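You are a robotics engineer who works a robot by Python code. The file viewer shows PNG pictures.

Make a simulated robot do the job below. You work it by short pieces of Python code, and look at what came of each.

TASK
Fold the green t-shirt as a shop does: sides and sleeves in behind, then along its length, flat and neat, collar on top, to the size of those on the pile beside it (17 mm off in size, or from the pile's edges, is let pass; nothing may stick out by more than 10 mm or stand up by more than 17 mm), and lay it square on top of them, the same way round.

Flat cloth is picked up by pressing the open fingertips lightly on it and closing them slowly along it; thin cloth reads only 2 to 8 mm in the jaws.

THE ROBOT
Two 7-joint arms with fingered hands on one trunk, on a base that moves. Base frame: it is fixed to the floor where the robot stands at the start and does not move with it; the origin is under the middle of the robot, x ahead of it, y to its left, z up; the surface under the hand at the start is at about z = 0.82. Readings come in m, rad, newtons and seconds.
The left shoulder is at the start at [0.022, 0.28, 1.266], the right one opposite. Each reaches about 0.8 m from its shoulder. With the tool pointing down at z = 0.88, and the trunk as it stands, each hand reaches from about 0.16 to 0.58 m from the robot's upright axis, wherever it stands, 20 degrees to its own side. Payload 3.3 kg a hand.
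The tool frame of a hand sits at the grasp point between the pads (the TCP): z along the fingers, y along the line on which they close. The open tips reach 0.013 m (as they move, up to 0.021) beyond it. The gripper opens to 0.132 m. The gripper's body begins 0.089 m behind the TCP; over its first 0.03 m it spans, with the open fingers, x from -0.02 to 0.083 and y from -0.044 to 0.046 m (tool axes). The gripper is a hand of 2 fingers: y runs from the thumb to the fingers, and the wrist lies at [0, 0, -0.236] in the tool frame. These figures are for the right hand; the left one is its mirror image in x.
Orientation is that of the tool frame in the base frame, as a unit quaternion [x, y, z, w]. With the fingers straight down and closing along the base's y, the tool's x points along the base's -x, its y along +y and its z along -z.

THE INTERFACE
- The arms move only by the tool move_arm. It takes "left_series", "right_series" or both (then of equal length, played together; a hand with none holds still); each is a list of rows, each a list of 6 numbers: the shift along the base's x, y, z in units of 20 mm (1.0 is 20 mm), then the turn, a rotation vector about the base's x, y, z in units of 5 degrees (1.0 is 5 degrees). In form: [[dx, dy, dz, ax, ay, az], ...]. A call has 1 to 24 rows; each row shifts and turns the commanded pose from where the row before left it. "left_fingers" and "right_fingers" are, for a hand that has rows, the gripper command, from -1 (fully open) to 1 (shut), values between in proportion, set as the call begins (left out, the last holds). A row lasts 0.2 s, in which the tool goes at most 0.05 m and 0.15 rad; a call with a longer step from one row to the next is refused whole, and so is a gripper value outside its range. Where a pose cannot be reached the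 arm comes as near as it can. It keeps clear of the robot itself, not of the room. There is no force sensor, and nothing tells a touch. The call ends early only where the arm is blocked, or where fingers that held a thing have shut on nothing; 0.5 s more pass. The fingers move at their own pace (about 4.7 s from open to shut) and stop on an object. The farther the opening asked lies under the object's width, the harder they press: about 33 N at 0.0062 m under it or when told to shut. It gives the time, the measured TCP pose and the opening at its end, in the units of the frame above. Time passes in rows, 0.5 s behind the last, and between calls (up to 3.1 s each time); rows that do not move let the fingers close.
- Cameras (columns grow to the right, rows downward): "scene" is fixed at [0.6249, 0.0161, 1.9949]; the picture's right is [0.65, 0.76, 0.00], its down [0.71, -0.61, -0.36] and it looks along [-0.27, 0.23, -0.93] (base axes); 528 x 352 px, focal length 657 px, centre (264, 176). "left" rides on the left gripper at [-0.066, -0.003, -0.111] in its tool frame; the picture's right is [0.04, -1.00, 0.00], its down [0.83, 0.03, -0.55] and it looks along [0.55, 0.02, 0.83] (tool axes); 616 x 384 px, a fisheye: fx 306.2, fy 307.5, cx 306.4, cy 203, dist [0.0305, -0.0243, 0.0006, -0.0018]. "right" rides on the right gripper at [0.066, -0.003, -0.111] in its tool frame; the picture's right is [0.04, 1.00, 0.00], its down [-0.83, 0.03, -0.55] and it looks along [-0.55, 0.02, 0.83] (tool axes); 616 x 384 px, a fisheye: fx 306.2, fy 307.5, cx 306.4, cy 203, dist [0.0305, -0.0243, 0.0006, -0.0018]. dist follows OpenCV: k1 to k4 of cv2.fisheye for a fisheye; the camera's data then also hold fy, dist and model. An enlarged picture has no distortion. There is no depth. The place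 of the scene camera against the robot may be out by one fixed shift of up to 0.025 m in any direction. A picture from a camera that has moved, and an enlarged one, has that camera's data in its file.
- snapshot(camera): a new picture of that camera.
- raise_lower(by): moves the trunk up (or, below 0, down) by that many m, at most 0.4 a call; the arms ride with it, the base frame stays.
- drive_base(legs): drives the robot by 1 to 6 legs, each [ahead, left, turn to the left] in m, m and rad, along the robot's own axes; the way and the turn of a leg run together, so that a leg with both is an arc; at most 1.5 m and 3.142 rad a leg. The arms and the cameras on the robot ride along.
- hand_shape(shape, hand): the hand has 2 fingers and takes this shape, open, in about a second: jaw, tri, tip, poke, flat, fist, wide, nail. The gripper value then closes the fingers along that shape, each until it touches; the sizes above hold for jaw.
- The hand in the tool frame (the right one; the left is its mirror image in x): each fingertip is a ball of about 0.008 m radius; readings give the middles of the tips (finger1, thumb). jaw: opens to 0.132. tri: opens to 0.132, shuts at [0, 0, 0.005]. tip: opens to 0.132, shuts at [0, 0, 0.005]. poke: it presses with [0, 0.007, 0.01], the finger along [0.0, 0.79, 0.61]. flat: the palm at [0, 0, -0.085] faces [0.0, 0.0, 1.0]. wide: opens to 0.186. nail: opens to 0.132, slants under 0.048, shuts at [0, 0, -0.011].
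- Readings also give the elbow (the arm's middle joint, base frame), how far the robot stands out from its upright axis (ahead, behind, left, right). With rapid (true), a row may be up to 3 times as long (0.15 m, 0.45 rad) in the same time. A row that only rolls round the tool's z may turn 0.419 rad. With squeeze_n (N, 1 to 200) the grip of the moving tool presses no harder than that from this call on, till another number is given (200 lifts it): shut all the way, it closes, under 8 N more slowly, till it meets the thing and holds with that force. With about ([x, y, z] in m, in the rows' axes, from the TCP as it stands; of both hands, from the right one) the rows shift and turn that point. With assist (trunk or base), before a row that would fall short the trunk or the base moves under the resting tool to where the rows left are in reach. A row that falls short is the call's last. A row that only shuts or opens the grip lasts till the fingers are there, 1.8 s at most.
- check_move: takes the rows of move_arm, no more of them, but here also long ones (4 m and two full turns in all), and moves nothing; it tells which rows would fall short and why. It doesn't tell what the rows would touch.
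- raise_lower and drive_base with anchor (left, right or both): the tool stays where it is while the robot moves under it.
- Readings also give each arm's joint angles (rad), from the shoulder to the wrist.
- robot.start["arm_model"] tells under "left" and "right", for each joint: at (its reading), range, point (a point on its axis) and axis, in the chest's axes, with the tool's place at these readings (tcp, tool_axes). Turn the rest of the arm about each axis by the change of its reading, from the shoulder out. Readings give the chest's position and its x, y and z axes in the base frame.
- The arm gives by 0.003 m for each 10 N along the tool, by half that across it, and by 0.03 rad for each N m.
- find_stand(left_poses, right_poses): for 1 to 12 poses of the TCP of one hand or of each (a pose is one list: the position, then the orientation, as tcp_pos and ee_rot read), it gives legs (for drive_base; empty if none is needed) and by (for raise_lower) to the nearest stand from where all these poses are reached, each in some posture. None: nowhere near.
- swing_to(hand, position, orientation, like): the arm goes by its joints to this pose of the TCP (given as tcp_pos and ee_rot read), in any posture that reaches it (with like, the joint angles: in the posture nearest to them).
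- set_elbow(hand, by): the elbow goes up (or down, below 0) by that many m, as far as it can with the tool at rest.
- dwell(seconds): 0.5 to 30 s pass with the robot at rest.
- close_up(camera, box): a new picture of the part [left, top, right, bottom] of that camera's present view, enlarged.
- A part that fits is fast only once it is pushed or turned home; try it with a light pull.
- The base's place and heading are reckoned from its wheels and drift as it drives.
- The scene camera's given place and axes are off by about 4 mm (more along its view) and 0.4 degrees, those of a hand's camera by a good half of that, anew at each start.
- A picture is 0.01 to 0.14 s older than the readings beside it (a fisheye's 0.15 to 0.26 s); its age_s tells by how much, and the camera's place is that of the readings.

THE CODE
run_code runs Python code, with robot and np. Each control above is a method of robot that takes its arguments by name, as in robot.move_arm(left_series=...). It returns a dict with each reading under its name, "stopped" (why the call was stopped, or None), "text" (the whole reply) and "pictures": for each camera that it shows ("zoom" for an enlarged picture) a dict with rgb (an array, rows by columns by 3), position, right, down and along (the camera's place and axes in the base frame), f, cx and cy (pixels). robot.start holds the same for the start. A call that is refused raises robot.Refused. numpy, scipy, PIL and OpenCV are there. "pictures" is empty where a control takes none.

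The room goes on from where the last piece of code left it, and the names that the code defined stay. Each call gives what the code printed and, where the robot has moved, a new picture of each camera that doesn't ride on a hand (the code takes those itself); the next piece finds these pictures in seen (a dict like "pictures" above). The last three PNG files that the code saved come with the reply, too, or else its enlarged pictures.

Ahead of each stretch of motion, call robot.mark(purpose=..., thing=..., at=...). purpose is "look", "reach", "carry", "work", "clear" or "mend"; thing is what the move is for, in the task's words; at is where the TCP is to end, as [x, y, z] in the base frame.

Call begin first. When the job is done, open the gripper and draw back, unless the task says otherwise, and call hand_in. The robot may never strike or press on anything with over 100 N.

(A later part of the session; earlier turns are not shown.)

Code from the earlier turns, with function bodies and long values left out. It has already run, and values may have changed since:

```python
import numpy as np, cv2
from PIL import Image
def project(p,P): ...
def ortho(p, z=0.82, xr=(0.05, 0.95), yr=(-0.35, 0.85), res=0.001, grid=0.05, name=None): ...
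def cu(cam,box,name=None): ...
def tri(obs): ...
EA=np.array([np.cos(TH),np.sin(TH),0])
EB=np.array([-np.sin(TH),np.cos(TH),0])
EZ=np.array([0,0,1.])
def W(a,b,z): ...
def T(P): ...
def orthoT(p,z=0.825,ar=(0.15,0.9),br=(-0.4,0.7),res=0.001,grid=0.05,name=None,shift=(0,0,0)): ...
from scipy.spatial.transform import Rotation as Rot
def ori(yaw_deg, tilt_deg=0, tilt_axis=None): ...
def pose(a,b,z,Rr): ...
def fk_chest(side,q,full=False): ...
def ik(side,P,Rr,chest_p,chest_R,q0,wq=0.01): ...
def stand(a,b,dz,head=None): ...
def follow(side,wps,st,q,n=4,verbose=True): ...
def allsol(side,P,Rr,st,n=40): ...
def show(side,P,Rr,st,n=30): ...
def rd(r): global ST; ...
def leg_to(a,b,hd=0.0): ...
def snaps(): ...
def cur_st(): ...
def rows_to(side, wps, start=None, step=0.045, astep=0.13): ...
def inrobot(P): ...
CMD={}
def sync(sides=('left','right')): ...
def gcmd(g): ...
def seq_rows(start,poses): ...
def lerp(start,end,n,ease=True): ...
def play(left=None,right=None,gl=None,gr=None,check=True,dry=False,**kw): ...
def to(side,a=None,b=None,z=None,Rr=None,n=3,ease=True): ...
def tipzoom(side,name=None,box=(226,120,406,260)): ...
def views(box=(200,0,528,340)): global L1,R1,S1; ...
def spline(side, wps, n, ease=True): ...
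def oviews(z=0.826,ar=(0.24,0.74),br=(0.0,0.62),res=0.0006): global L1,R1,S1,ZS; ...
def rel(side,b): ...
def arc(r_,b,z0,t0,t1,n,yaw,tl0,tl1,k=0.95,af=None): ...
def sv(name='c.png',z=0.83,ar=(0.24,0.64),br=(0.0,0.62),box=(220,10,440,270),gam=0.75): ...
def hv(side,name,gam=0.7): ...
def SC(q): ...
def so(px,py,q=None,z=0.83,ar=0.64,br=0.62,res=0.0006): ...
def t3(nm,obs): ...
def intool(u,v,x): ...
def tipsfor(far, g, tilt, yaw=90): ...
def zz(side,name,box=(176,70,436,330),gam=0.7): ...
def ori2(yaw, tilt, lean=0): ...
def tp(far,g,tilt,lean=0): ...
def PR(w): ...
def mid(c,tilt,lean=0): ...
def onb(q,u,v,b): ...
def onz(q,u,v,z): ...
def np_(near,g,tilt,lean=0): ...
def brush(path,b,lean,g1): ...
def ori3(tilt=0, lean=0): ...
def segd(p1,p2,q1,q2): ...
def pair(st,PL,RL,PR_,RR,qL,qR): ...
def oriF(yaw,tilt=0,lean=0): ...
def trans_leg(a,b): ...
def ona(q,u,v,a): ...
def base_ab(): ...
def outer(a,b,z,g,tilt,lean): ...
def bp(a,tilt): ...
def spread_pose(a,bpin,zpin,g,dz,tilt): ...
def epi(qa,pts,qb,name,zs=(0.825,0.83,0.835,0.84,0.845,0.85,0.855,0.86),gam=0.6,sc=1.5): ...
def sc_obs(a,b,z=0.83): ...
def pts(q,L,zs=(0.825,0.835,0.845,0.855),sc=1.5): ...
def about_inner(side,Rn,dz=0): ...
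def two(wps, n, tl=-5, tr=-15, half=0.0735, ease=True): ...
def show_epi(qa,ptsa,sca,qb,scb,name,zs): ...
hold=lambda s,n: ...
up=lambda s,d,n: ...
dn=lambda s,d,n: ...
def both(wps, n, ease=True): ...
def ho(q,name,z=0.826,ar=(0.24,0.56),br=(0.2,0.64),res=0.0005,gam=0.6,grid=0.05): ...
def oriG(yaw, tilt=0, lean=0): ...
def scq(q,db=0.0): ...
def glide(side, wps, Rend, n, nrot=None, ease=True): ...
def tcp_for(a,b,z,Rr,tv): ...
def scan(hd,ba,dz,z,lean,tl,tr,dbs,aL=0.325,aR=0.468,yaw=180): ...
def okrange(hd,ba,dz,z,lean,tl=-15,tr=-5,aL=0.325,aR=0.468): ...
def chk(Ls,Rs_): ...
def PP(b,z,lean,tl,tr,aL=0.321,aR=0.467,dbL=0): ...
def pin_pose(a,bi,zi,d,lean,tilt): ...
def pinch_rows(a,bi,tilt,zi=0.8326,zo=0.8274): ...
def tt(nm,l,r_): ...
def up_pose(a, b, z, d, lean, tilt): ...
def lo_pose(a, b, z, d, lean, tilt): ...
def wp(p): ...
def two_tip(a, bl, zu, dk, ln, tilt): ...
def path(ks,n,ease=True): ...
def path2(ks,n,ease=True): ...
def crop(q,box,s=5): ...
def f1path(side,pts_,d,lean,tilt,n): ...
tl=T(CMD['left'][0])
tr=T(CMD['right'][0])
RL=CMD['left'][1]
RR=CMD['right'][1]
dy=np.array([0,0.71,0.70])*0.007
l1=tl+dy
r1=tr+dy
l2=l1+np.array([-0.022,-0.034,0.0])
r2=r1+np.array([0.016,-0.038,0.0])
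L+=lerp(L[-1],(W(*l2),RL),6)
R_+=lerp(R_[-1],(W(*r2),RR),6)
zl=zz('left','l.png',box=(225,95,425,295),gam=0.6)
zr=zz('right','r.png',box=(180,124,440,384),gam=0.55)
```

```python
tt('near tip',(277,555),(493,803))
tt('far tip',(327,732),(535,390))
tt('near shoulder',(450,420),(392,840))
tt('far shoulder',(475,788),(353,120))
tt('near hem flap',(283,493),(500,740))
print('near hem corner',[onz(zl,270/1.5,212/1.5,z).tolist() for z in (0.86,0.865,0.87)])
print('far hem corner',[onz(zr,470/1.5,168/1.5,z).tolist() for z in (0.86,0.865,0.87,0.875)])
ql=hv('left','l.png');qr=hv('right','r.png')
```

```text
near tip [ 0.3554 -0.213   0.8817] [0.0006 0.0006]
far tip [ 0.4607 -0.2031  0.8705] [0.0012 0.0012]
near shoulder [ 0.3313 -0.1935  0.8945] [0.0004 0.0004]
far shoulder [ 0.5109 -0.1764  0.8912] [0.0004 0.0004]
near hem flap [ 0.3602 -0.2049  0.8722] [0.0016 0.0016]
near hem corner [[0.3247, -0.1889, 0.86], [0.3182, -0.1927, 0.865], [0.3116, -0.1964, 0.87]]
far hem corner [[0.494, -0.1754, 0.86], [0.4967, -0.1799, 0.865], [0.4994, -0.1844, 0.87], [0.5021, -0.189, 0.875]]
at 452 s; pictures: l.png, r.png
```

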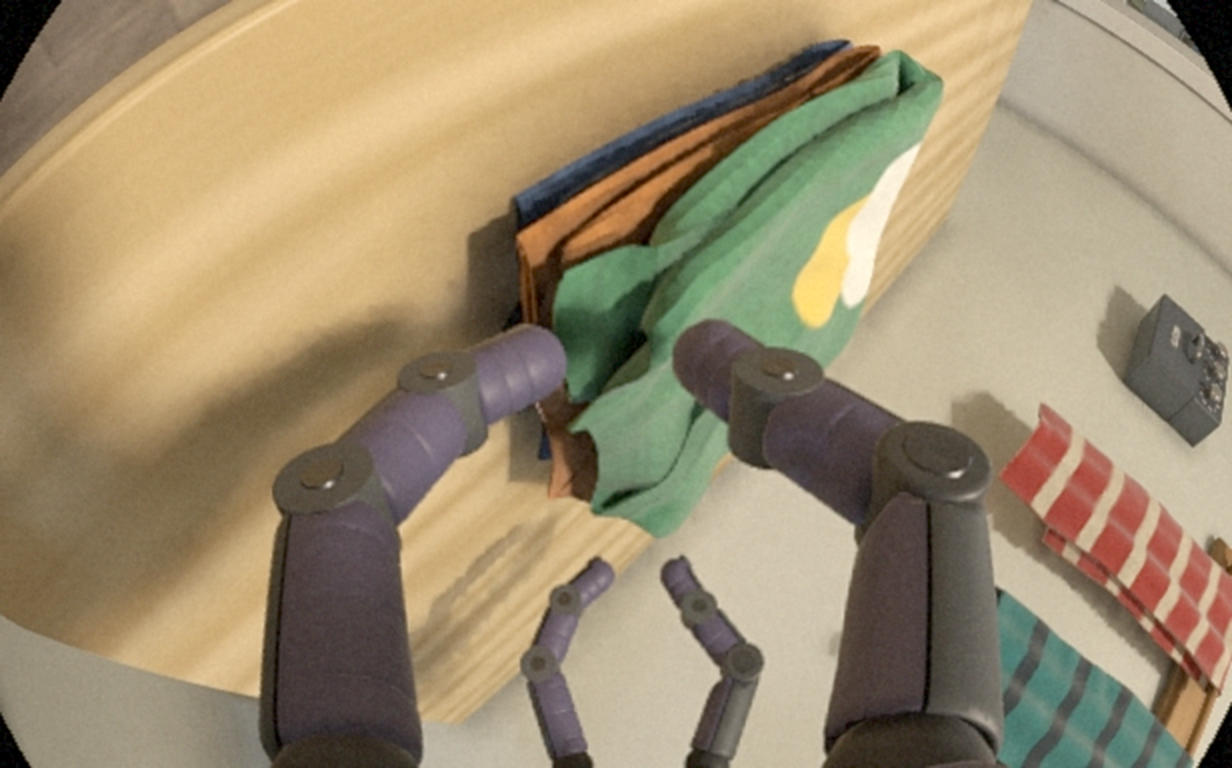

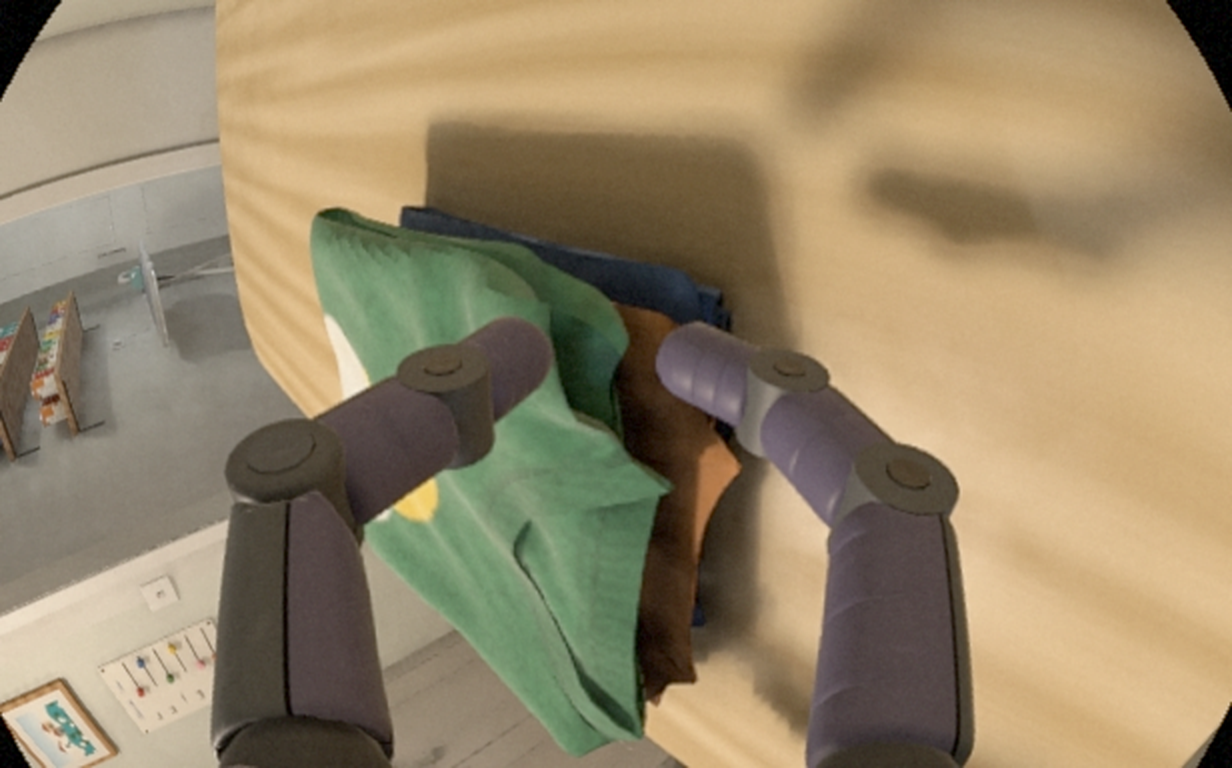

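```python
print('near fold top',onb(ql,941/2,82/2,0.0),ona(ql,941/2,82/2,0.325))
print('near fold low',onb(ql,893/2,52/2,0.002),ona(ql,893/2,52/2,0.32))
print('far fold top',onb(qr,316/2,220/2,0.005),onb(qr,312/2,260/2,0.005))
print('fold mid L',onb(ql,918/2,145/2,0.0),onb(ql,880/2,270/2,0.0),onb(ql,858/2,320/2,0.0))
print('fold mid R',onb(qr,325/2,315/2,0.0),onb(qr,342/2,392/2,0.0))
print('near edge seen by R',[ona(qr,u/2,v/2,0.325).tolist() for u,v in [(365,542),(400,578),(462,635),(500,690),(545,745),(575,756)]])
print('far edge seen by L',[ona(ql,u/2,v/2,0.495).tolist() for u,v in [(858,322),(830,368),(727,455),(712,485),(680,528),(658,537)]])
```

```text
near fold top [ 0.322  -0.      0.8889] [0.325  0.0066 0.8873]
near fold low [0.3201 0.002  0.8632] [0.32   0.0018 0.8632]
far fold top [0.5084 0.005  0.8873] [0.4893 0.005  0.8916]
fold mid L [0.3577 0.     0.8883] [ 0.4407 -0.      0.8935] [0.4858 0.     0.8933]
fold mid R [ 0.4617 -0.      0.8901] [0.4181 0.     0.8874]
near edge seen by R [[0.325, -0.0079, 0.8948], [0.325, -0.0479, 0.8929], [0.325, -0.1032, 0.8889], [0.325, -0.1418, 0.8948], [0.325, -0.1773, 0.8985], [0.325, -0.1897, 0.8929]]
far edge seen by L [[0.495, 0.007, 0.8923], [0.495, -0.036, 0.8981], [0.495, -0.1224, 0.8886], [0.495, -0.1411, 0.8939], [0.495, -0.1699, 0.8975], [0.495, -0.1809, 0.8927]]
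at 452 s; pictures: none, as the robot has not moved
```

```python
sync()
DS=0.017
L=f1path('left',[(0.318,-0.213,0.905),(0.337,-0.176,0.912),(0.340,-0.168,0.895),(0.340,-0.168,0.872)],DS,38,-24,11)
R_=f1path('right',[(0.505,-0.205,0.905),(0.496,-0.160,0.912),(0.495,-0.150,0.895),(0.495,-0.150,0.874)],DS,38,-5,11)
robot.mark(purpose='work',thing="green t-shirt's shoulders",at=[float(x) for x in R_[-1][0]])
play(L,R_,gl=0.0,gr=0.0)
zl=zz('left','l.png',box=(205,65,455,315),gam=0.6)
zr=zz('right','r.png',box=(180,80,440,340),gam=0.55)
```

```text
left abz [ 0.3377 -0.1649  0.8829] gap 0.0 z-> [ 0.41  0.56 -0.72] y-> [-0.   -0.79 -0.61] q [ 0.93 -0.02 -1.07  1.43 -0.97 -1.4  -0.67] elbow [-0.   -0.24  1.04]
right abz [ 0.4942 -0.1458  0.8851] gap 0.0 z-> [ 0.08  0.62 -0.78] y-> [ 0.   -0.79 -0.62] q [ 1.65  0.26 -2.09  1.24 -0.56 -0.18 -1.08] elbow [ 0.52 -0.51  1.21]
base [ 0.0696 -0.5966] head 57.17 chest [ 0.073 -0.592  1.21 ] t 455.2
  left meas-cmd [-0.0003 -0.0008  0.0021] tips [[0.3397, -0.1652, 0.8774], [0.3396, -0.1579, 0.8827]] tool [[0.0001, 0.0036, 0.0046], [-0.0001, -0.0054, 0.0048]]
  right meas-cmd [-0.0003  0.0005  0.0019] tips [[0.4944, -0.1458, 0.8788], [0.4947, -0.1379, 0.8857]] tool [[-0.0002, 0.0039, 0.005], [0.0001, -0.0066, 0.0045]]
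at 455 s; pictures: scene, l.png, r.png
```

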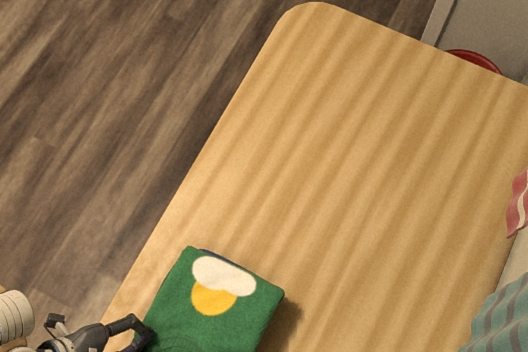

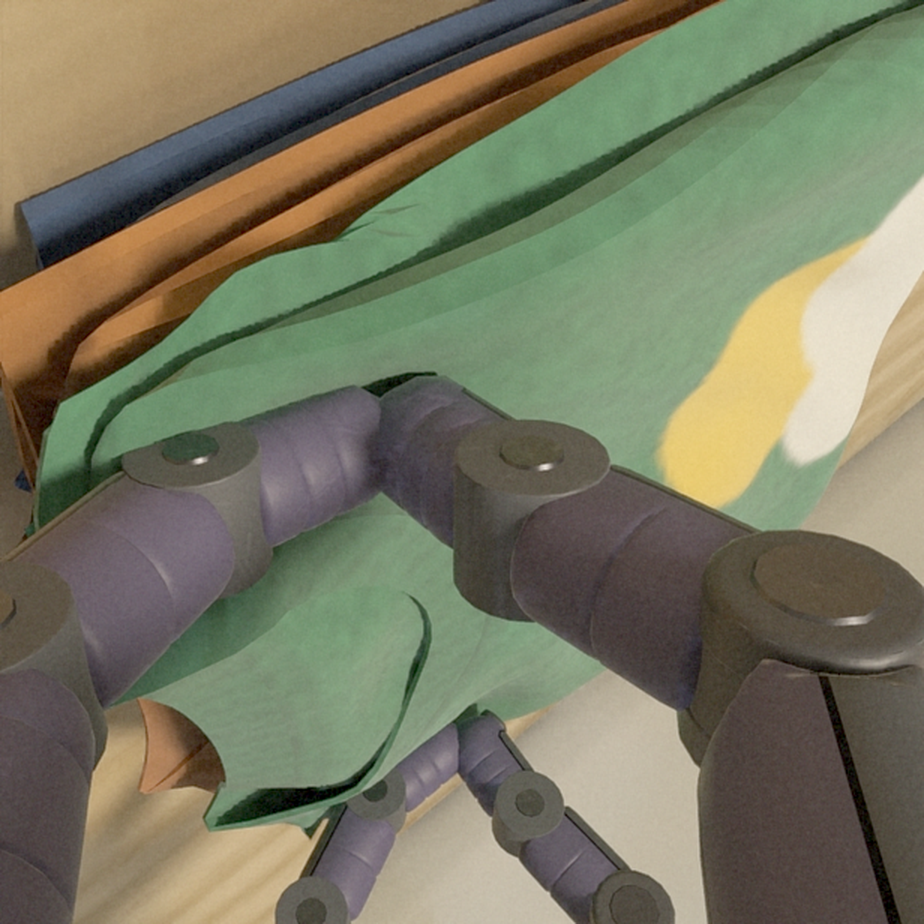

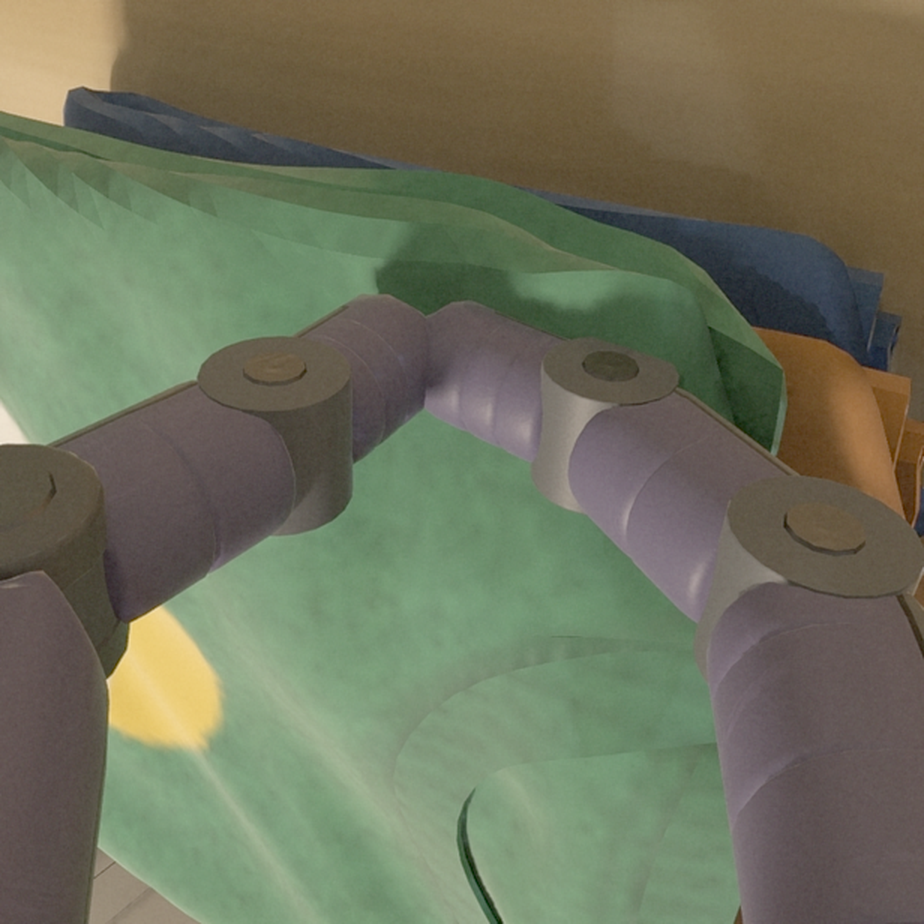

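```python
L=f1path('left',[(0.340,-0.166,0.897),(0.336,-0.14,0.912),(0.334,-0.125,0.908)],DS,38,-22,5)
R_=f1path('right',[(0.495,-0.148,0.897),(0.496,-0.125,0.912),(0.496,-0.112,0.908)],DS,38,-5,5)
robot.mark(purpose='work',thing="green t-shirt's sides",at=[float(x) for x in R_[-1][0]])
play(L,R_)
ql=hv('left','l.png',gam=0.6);qr=hv('right','r.png',gam=0.6)
sv('c.png',z=0.876,ar=(0.22,0.62),br=(-0.25,0.20),box=(110,130,340,352))
```

```text
left abz [ 0.3322 -0.1211  0.9168] gap 0.0 z-> [ 0.38  0.57 -0.73] y-> [ 0.   -0.79 -0.61] q [ 0.96 -0.04 -0.86  1.37 -1.1  -1.43 -0.75] elbow [ 0.   -0.24  1.05]
right abz [ 0.4954 -0.1083  0.9171] gap 0.0 z-> [ 0.08  0.62 -0.78] y-> [ 0.   -0.79 -0.62] q [ 1.68  0.14 -2.06  1.02 -0.62 -0.04 -1.1 ] elbow [ 0.49 -0.49  1.22]
base [ 0.0696 -0.5966] head 57.17 chest [ 0.074 -0.591  1.21 ] t 457.3
  left meas-cmd [ 0.0001  0.     -0.0001] tips [[0.3341, -0.1227, 0.9097], [0.3335, -0.1127, 0.9182]] tool [[0.0, 0.0056, 0.005], [-0.0003, -0.0075, 0.0043]]
  right meas-cmd [-0.0002  0.0001 -0.0001] tips [[0.4959, -0.1096, 0.9105], [0.4955, -0.0998, 0.9191]] tool [[0.0002, 0.0051, 0.0044], [-0.0001, -0.0079, 0.0037]]
at 457 s; pictures: scene, l.png, r.png, c.png
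```

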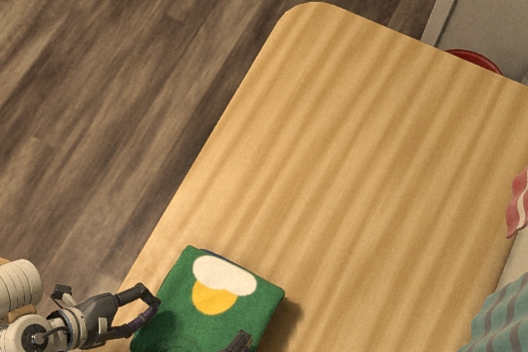

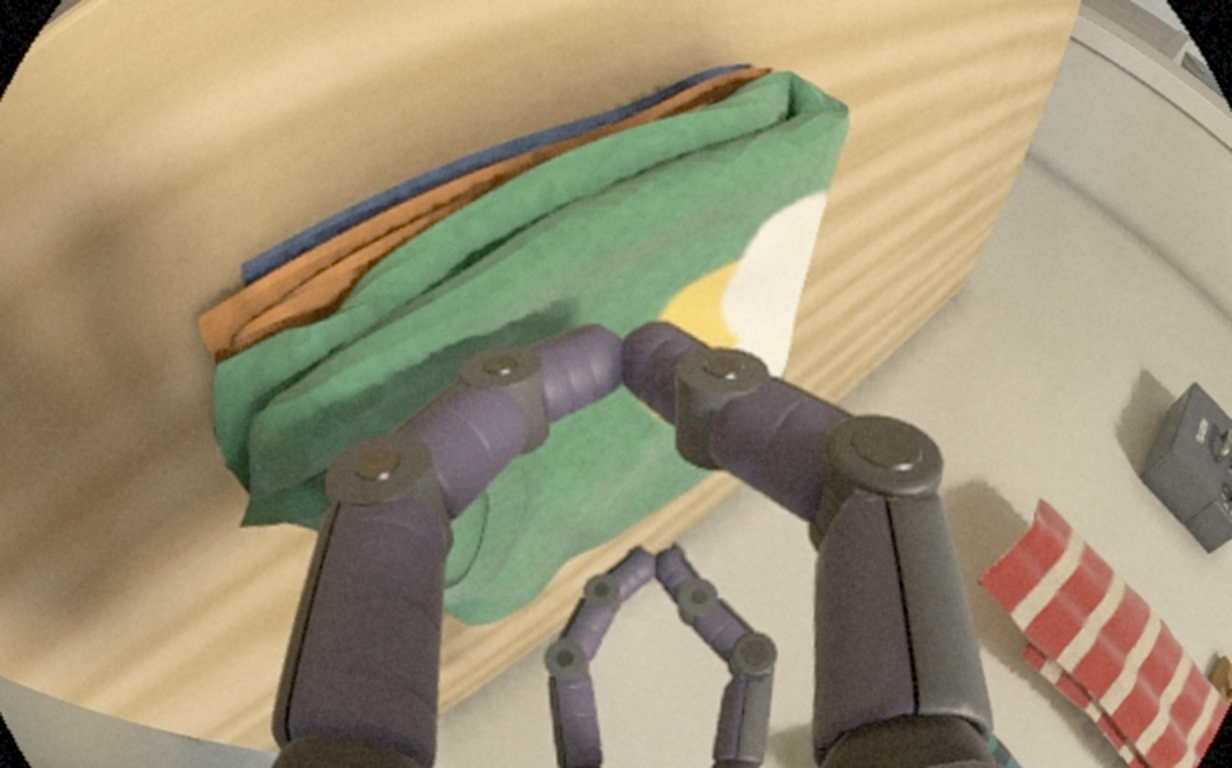

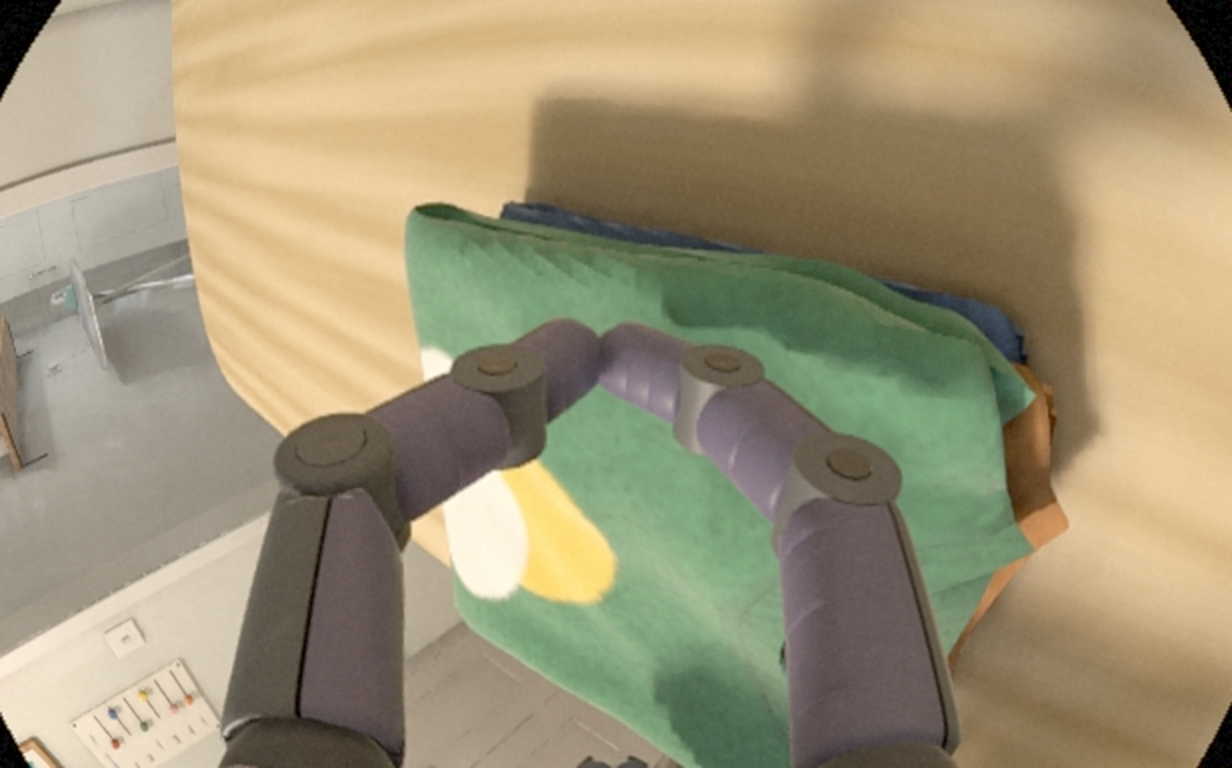

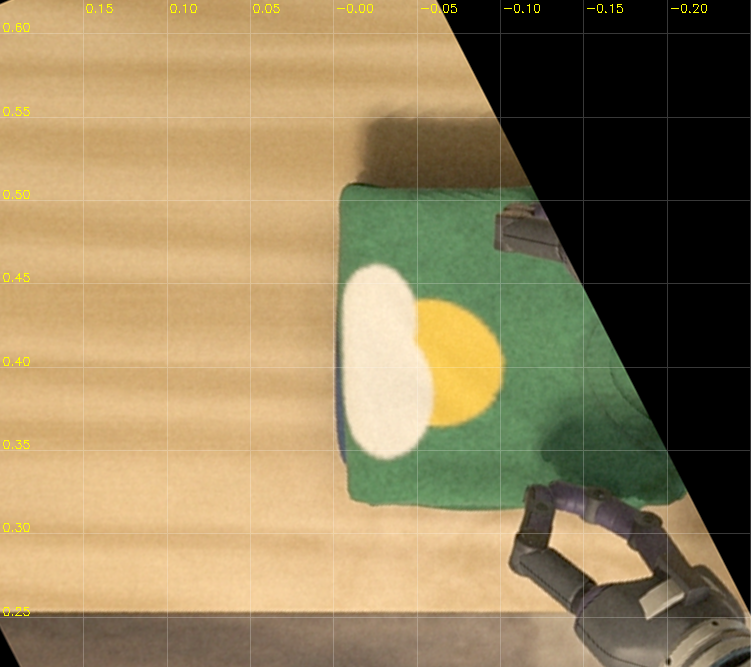

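```python
print('far edge seen by L',[ona(ql,u/2,v/2,0.495).tolist() for u,v in [(715,467),(640,520),(570,562),(545,590),(510,615),(470,624),(447,608)]])
print('near edge seen by R',[ona(qr,u/2,v/2,0.328).tolist() for u,v in [(462,622),(540,675),(620,722),(680,760)]])
t3('far shoulder',[(ql,468/2,624/2),(qr,985/2,350/2)])
print('near shoulder',[onz(ql,255/2,418/2,z).tolist() for z in (0.875,0.88,0.885,0.89)])
print('near tip',[onz(ql,242/2,526/2,z).tolist() for z in (0.865,0.87,0.875,0.88)])
zl=zz('left','l.png',box=(80,110,290,320),gam=0.6)
zr=zz('right','r.png',box=(370,100,570,300),gam=0.55)
```

```text
far edge seen by L [[0.495, -0.0448, 0.8945], [0.495, -0.0914, 0.8923], [0.495, -0.1297, 0.8882], [0.495, -0.1467, 0.8919], [0.495, -0.1662, 0.8918], [0.495, -0.1834, 0.8843], [0.495, -0.188, 0.8715]]
near edge seen by R [[0.328, -0.012, 0.897], [0.328, -0.0603, 0.8946], [0.328, -0.1017, 0.8914], [0.328, -0.1315, 0.8914]]
far shoulder [ 0.5104 -0.1806  0.8782] [0.0045 0.0045]
near shoulder [[0.3295, -0.1907, 0.875], [0.3247, -0.1895, 0.88], [0.3199, -0.1883, 0.885], [0.3151, -0.1872, 0.89]]
near tip [[0.3718, -0.2181, 0.865], [0.3655, -0.2159, 0.87], [0.3593, -0.2136, 0.875], [0.3531, -0.2114, 0.88]]
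at 457 s; pictures: l.png, r.png
```

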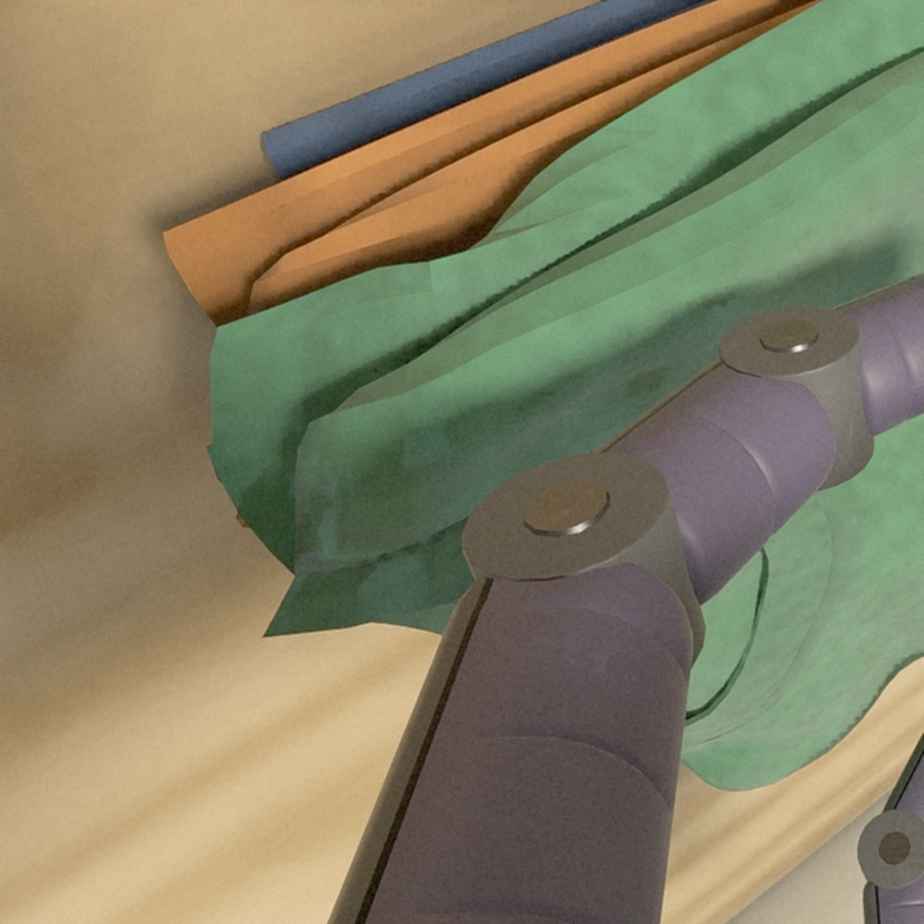

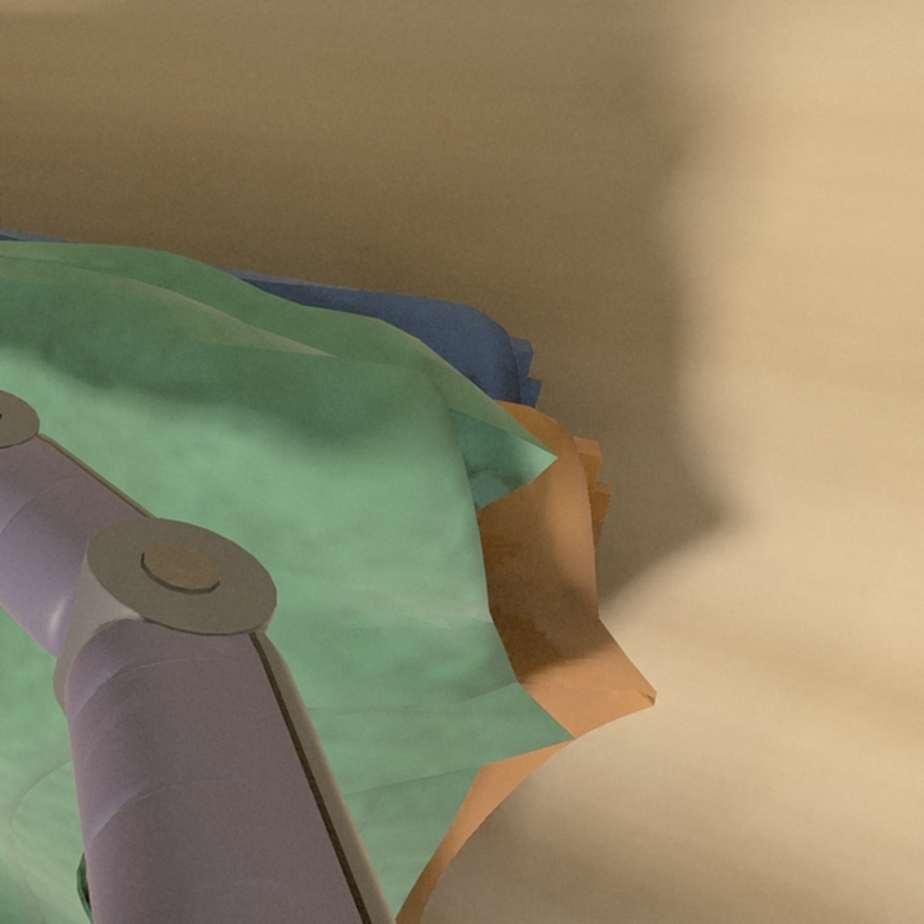

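```python
zl=zz('left','l.png',box=(270,40,450,220),gam=0.6)
zr=zz('right','r.png',box=(190,160,350,320),gam=0.6)
```

```text
at 457 s; pictures: l.png, r.png
```

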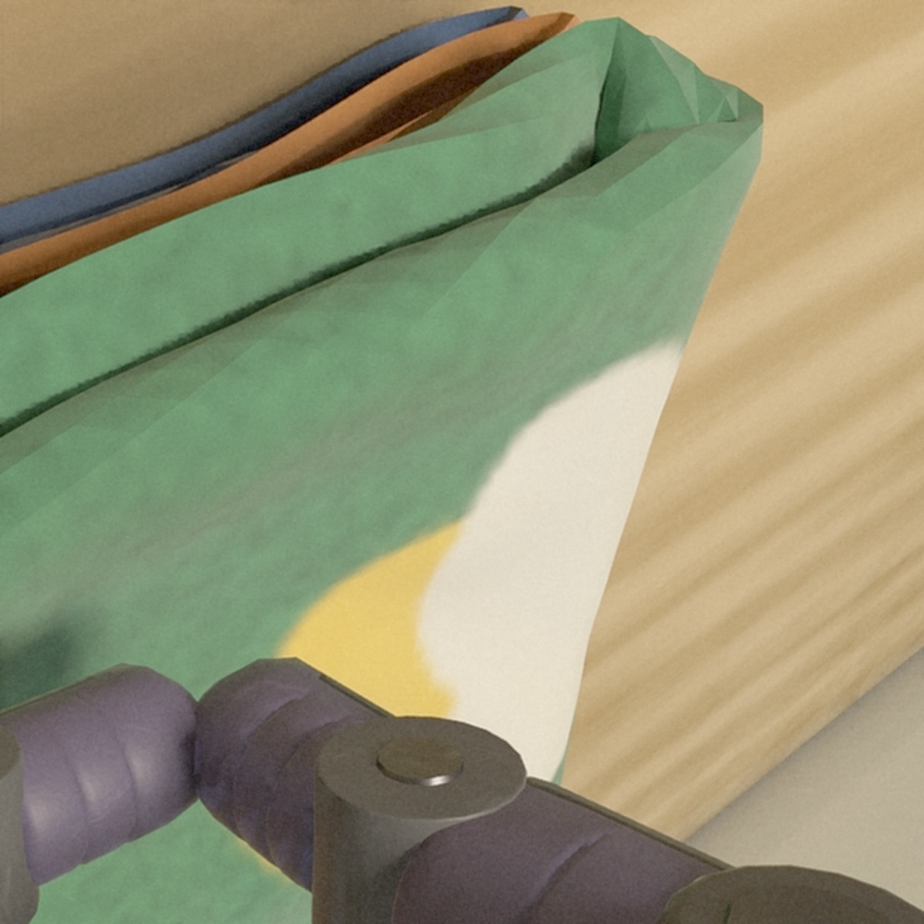

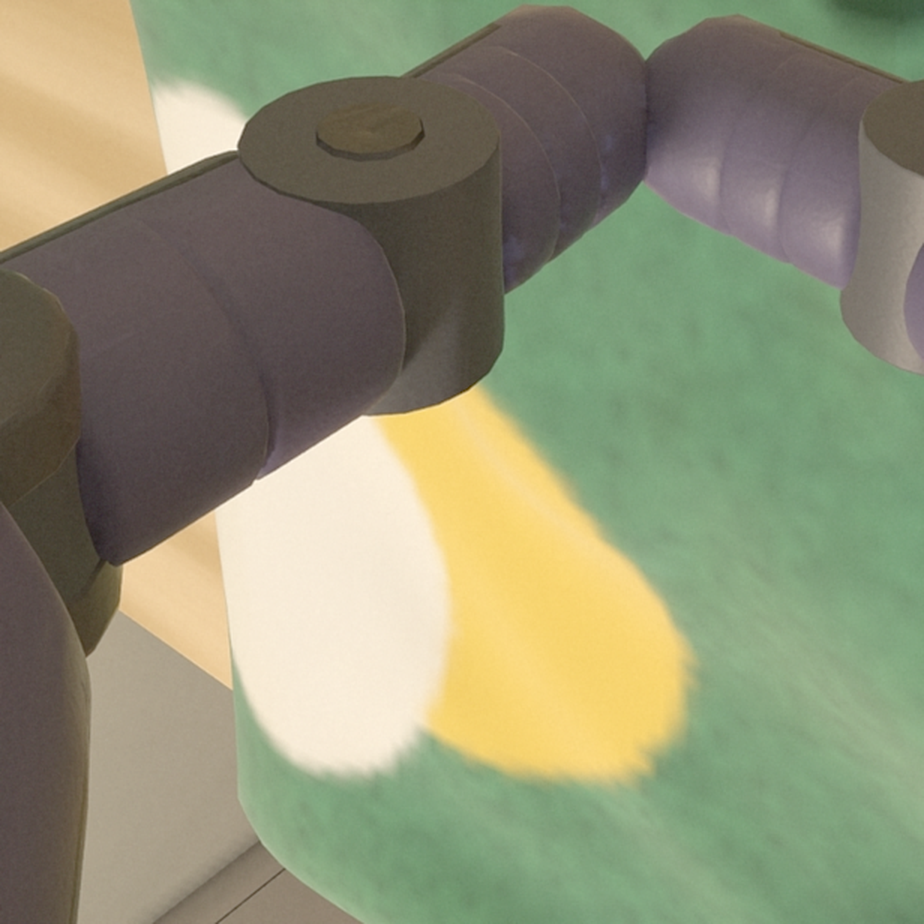

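```python
tt('sun/cloud near junction',(462,520),(425,728))
from scipy.ndimage import gaussian_filter, uniform_filter
def orth_raw(q,z,ar,br,res):
    As=np.arange(ar[1],ar[0],-res); Bs=np.arange(br[1],br[0],-res)
    A,B=np.meshgrid(As,Bs,indexing='ij'); P=A[...,None]*EA+B[...,None]*EB+z*EZ
    uv=project(q,P).astype(np.float32)
    im=cv2.remap(np.ascontiguousarray(q['rgb']),uv[...,0]-0.5,uv[...,1]-0.5,cv2.INTER_LINEAR).astype(np.float32)
    return im
def mosaic(side,boxes): return [cu(side,list(b)) for b in boxes]
def orth_m(qs,z,ar,br,res):
    out=None
    for q in qs:
        im=orth_raw(q,z,ar,br,res); ok=cv2.erode((im.sum(-1)>0).astype(np.uint8),np.ones((3,3)))>0
        if out is None: out=np.zeros_like(im)
        out[ok]=im[ok]
    return out
def sweep(qsa,qsb,ar=(0.30,0.53),br=(-0.23,0.03),res=0.0007,zs=np.arange(0.858,0.904,0.001),win=23):
    sc=[]
    for z in zs:
        fs=[];ms=[]
        for qs in (qsa,qsb):
            im=orth_m(qs,z,ar,br,res); g=np.log(im.sum(-1)+5)
            m=((im[...,1]>im[...,0]*1.08)&(im[...,1]>im[...,2]*1.05)).astype(np.float32); m=cv2.erode(m,np.ones((5,5)))
            f=gaussian_filter(g*m,1.2)/np.maximum(gaussian_filter(m,1.2),1e-3)-gaussian_filter(g*m,4)/np.maximum(gaussian_filter(m,4),1e-3)
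            fs.append(np.clip(f,-0.03,0.03)); ms.append(m)
        m=ms[0]*ms[1]; U=lambda x:uniform_filter(x*m,win)
        n=U(fs[0]*fs[1])/np.sqrt(np.maximum(U(fs[0]**2)*U(fs[1]**2),1e-14)); n[uniform_filter(m,win)<0.6]=-1
        sc.append(n)
    sc=np.array(sc); return zs[sc.argmax(0)],sc.max(0)
qa=mosaic('left',[(90,110,290,310),(230,120,430,320),(240,20,440,220)])
qb=mosaic('right',[(190,90,390,290),(350,100,550,300),(210,184,410,384),(350,184,550,384)])
Z,S=sweep(qa,qb)
def show(Z,S,ar=(0.30,0.53),br=(-0.23,0.03),res=0.0007,th=0.55):
    print('a\\b  '+' '.join('%5d'%(b*1000) for b in np.arange(0.0,-0.211,-0.015)))
    for a in np.arange(0.50,0.319,-0.015):
        row=[]
        for b in np.arange(0.0,-0.211,-0.015):
            i=int((ar[1]-a)/res); j=int((br[1]-b)/res); zz_=Z[i-7:i+8,j-7:j+8]; ss=S[i-7:i+8,j-7:j+8]
            row.append('%5d'%round(np.median(zz_[ss>th])*1000) if (ss>th).sum()>40 else '    .')
        print('%.3f'%a,' '.join(row))
show(Z,S)
A=orth_m(qa,0.882,(0.30,0.53),(-0.23,0.03),0.0005);B=orth_m(qb,0.882,(0.30,0.53),(-0.23,0.03),0.0005)
Image.fromarray((255*(np.hstack([A,B])/255)**0.7).astype(np.uint8)).save('c.png')
```

```text
sun/cloud near junction [ 0.3668 -0.0427  0.886 ] [0.0001 0.0001]
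a\b      0   -15   -30   -45   -60   -75   -90  -105  -120  -135  -150  -164  -180  -195  -210
0.500     .     .     .     .     .     .     .     .     .     .     .     .     .     .     .
0.485     .     .     .     .     .     .     .     .     .     .     .     .   862     .     .
0.470     .     .     .     .     .     .     .     .     .     .     .     .   874     .     .
0.455     .     .     .     .     .     .     .     .     .     .     .     .     .     .     .
0.440     .     .     .     .     .     .     .     .     .     .     .     .     .     .     .
0.425     .     .     .     .     .     .     .     .     .     .     .     .     .     .     .
0.410     .     .     .     .     .     .     .     .     .     .     .     .     .     .     .
0.395     .     .     .     .     .     .     .     .     .     .     .     .     .     .     .
0.380     .     .     .     .     .     .     .     .     .     .     .     .     .     .     .
0.365     .     .     .     .     .     .     .     .     .     .     .     .     .     .     .
0.350     .     .     .     .     .     .     .   881   882   870     .     .     .     .     .
0.335     .     .     .     .     .     .     .     .   886   860   890     .     .     .     .
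0.320     .     .     .     .     .   888     .     .   887   889     .     .     .     .     .
at 457 s; pictures: c.png
```

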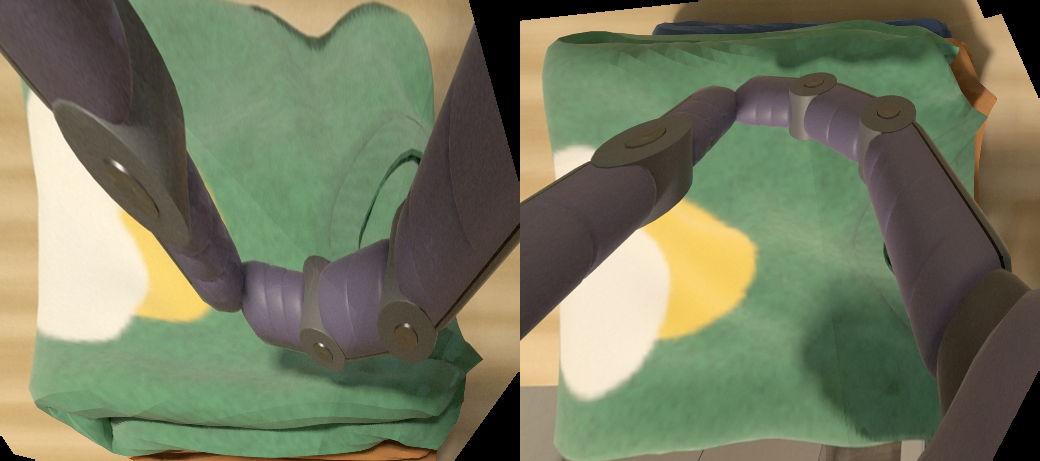

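```python
L=f1path('left',[(0.331,-0.122,0.877)],DS,36,-15,4)
R_=f1path('right',[(0.497,-0.112,0.877)],DS,36,-3,4)
play(L,R_)
ql=hv('left','l.png',gam=0.6);qr=hv('right','r.png',gam=0.6)
```

```text
left abz [ 0.3298 -0.1187  0.8855] gap 0.0 z-> [ 0.26  0.56 -0.78] y-> [-0.   -0.81 -0.58] q [ 0.99 -0.11 -0.9   1.17 -1.04 -1.43 -0.78] elbow [ 0.02 -0.25  1.06]
right abz [ 0.4969 -0.1084  0.8861] gap 0.0 z-> [ 0.05  0.59 -0.81] y-> [ 0.   -0.81 -0.59] q [ 1.61  0.1  -2.08  0.89 -0.58  0.05 -1.16] elbow [ 0.48 -0.48  1.2 ]
base [ 0.0696 -0.5966] head 57.17 chest [ 0.074 -0.591  1.21 ] t 458.6
  left meas-cmd [ 0.0001 -0.0008 -0.0004] tips [[0.3311, -0.1198, 0.8788], [0.3307, -0.1116, 0.8859]] tool [[0.0, 0.0048, 0.005], [-0.0001, -0.006, 0.0039]]
  right meas-cmd [ 0.0002 -0.0003  0.0001] tips [[0.497, -0.1096, 0.8808], [0.4965, -0.1004, 0.8868]] tool [[-0.0001, 0.0041, 0.0036], [-0.0006, -0.0069, 0.0041]]
at 459 s; pictures: scene, l.png, r.png
```

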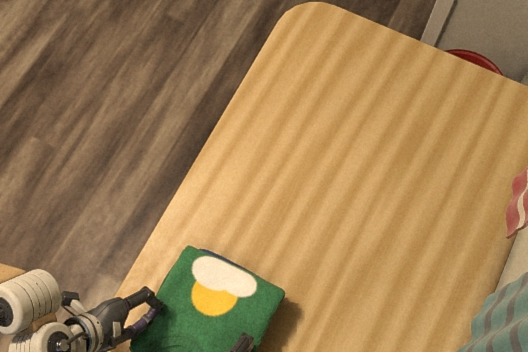

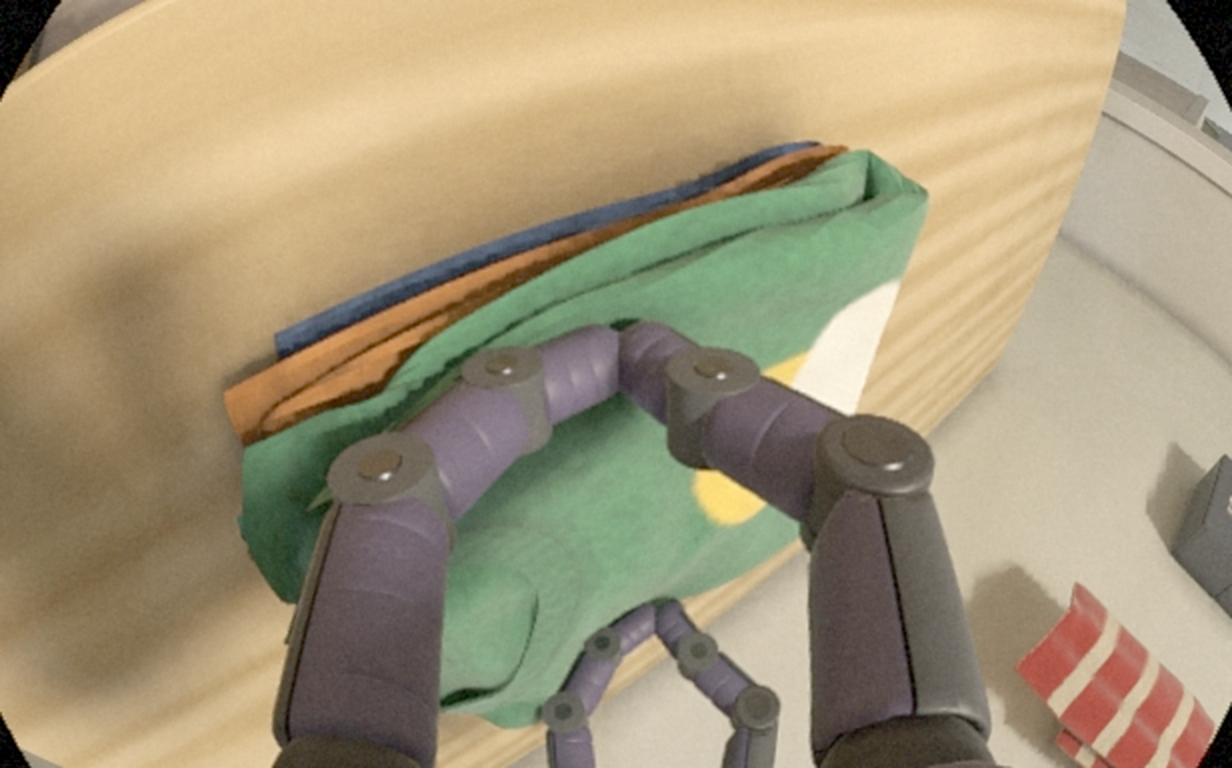

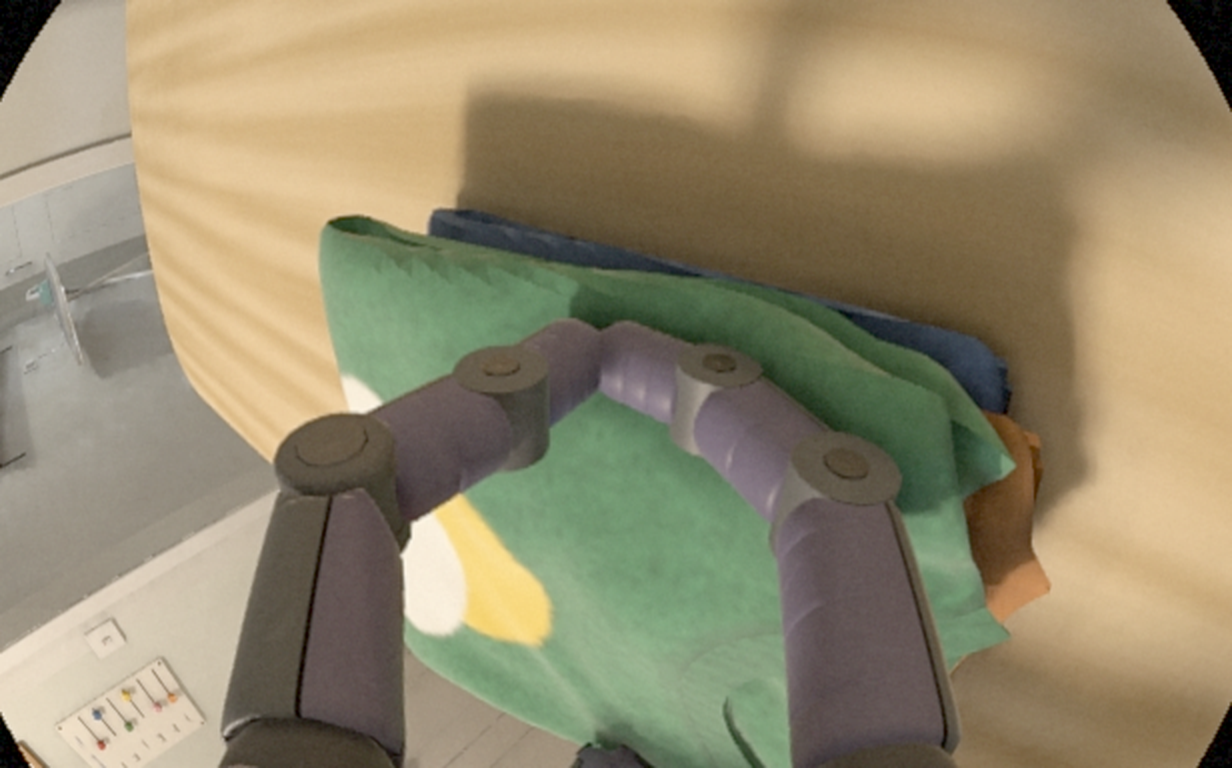

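```python
def pats(side,plist,lean,tilt,zup=0.899,first_down=True):
    # plist: (a,b,zdown); rows: from the present pose up, over and down on each
    out=[]; cur=CMD[side]
    for i,(a,b,z) in enumerate(plist):
        le=lean[i] if isinstance(lean,(list,tuple)) else lean; ti=tilt[i] if isinstance(tilt,(list,tuple)) else tilt
        dn=up_pose(a,b,z,DS,le,ti); hi=up_pose(a,b,zup,DS,le,ti)
        if i==0 and first_down:
            out+=lerp(cur,dn,2,ease=False)
        else:
            t0=T(cur[0]); t1=T(hi[0]); rv=(dn[1]*cur[1].inv()).as_rotvec(); Rk=lambda s:Rot.from_rotvec(rv*s)*cur[1]
            p1=t0+(t1-t0)*np.array([0.08,0.08,0.75]); p2=t0+(t1-t0)*np.array([0.55,0.55,1.0])+np.array([0,0,0.003]); p3=t1+np.array([0,0,-0.004])
            mid=(T(dn[0])+p3)/2; mid[2]-=0.004
            out+=[(W(*p1),Rk(0.3)),(W(*p2),Rk(0.7)),(W(*p3),dn[1]),(W(*mid),dn[1]),dn]
        out.append(dn); cur=dn
    return out
PL=[(0.331,-0.122,0.871),(0.331,-0.085,0.873),(0.331,-0.048,0.873),(0.331,-0.010,0.872)]
PR=[(0.497,-0.112,0.871),(0.497,-0.078,0.873),(0.497,-0.043,0.873),(0.496,-0.008,0.872)]
L=pats('left',PL,[36,38,40,42],-15); R_=pats('right',PR,[36,39,42,45],[-3,-8,-14,-20])
print(len(L),chk(L,R_))
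```

```text
21 right hand would fall short: row 13, 17, 18, 19 (row 13: joint 7 at its end (1 is at the shoulder); short by 0.008 m and 0.0 rad;
at 459 s; pictures: scene
```

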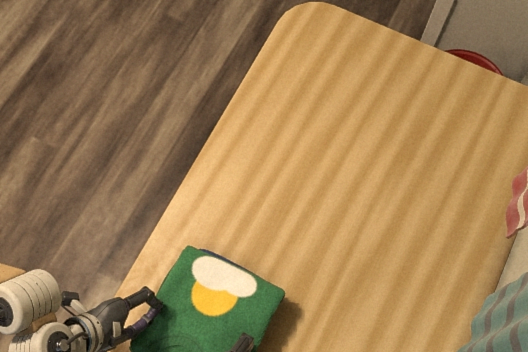

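```python
for le,ti in [([36,39,42,45],[-3,-3,-3,-3]),([36,40,45,48],[-3,0,0,0]),([36,40,45,48],[-3,0,5,8]),([36,40,45,48],[-3,-5,-8,-10]),([36,42,47,52],[-3,-5,-8,-10])]:
    R_=pats('right',PR,le,ti); print(le,ti,chk(L,R_))
```

```text
[36, 39, 42, 45] [-3, -3, -3, -3] right hand would fall short: row 12, 13, 17, 18, 19 (row 12: joint 3 at its end (1 is at the shoulder); short by 0.01 m and 0.0 ra
[36, 40, 45, 48] [-3, 0, 0, 0] right hand would fall short: row 12, 13, 17, 18, 19 (row 12: joint 3 at its end (1 is at the shoulder); short by 0.005 m and 0.0 r
[36, 40, 45, 48] [-3, 0, 5, 8] right hand would fall short: row 12, 13, 17, 18, 19 (row 12: the arm is stretched; short by 0.013 m and 0.035 rad; no clear postur
[36, 40, 45, 48] [-3, -5, -8, -10] right hand would fall short: row 14, 17, 18, 19 (row 14: joint 3 at its end (1 is at the shoulder); short by 0.008 m and 0.0 rad; 
[36, 42, 47, 52] [-3, -5, -8, -10] right hand would fall short: row 18, 19 (row 18: joint 3 at its end (1 is at the shoulder); short by 0.019 m and 0.035 rad; the la
at 459 s; pictures: scene
```

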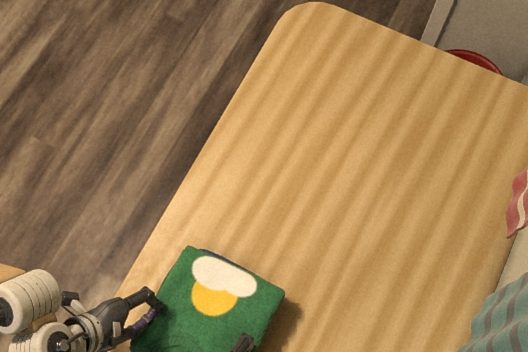

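```python
L=pats('left',PL[:2],[36,38],-15); R_=pats('right',PR[:2],[36,39],[-3,-5])
play(L[:-1],R_[:-1])
ql=hv('left','l.png',gam=0.6);qr=hv('right','r.png',gam=0.6)
```

```text
left abz [ 0.3293 -0.0813  0.8833] gap 0.0 z-> [ 0.26  0.59 -0.76] y-> [-0.   -0.79 -0.61] q [ 1.07 -0.05 -1.02  1.08 -0.91 -1.3  -0.84] elbow [ 0.02 -0.23  1.08]
right abz [ 0.4965 -0.0737  0.884 ] gap 0.0 z-> [ 0.09  0.63 -0.77] y-> [ 0.   -0.78 -0.63] q [ 1.52 -0.07 -2.12  0.56 -0.54  0.14 -1.19] elbow [ 0.43 -0.46  1.18]
base [ 0.0696 -0.5966] head 57.17 chest [ 0.073 -0.592  1.21 ] t 460.8
  left meas-cmd [-0.0004 -0.      0.0013] tips [[0.3305, -0.0822, 0.8765], [0.3304, -0.0734, 0.883]] tool [[0.0, 0.0048, 0.005], [-0.0002, -0.0061, 0.0052]]
  right meas-cmd [-0.0001  0.0008  0.0018] tips [[0.4976, -0.0733, 0.8783], [0.4965, -0.0639, 0.8854]] tool [[0.0007, 0.0033, 0.0048], [-0.0004, -0.0085, 0.005]]
at 461 s; pictures: scene, l.png, r.png
```

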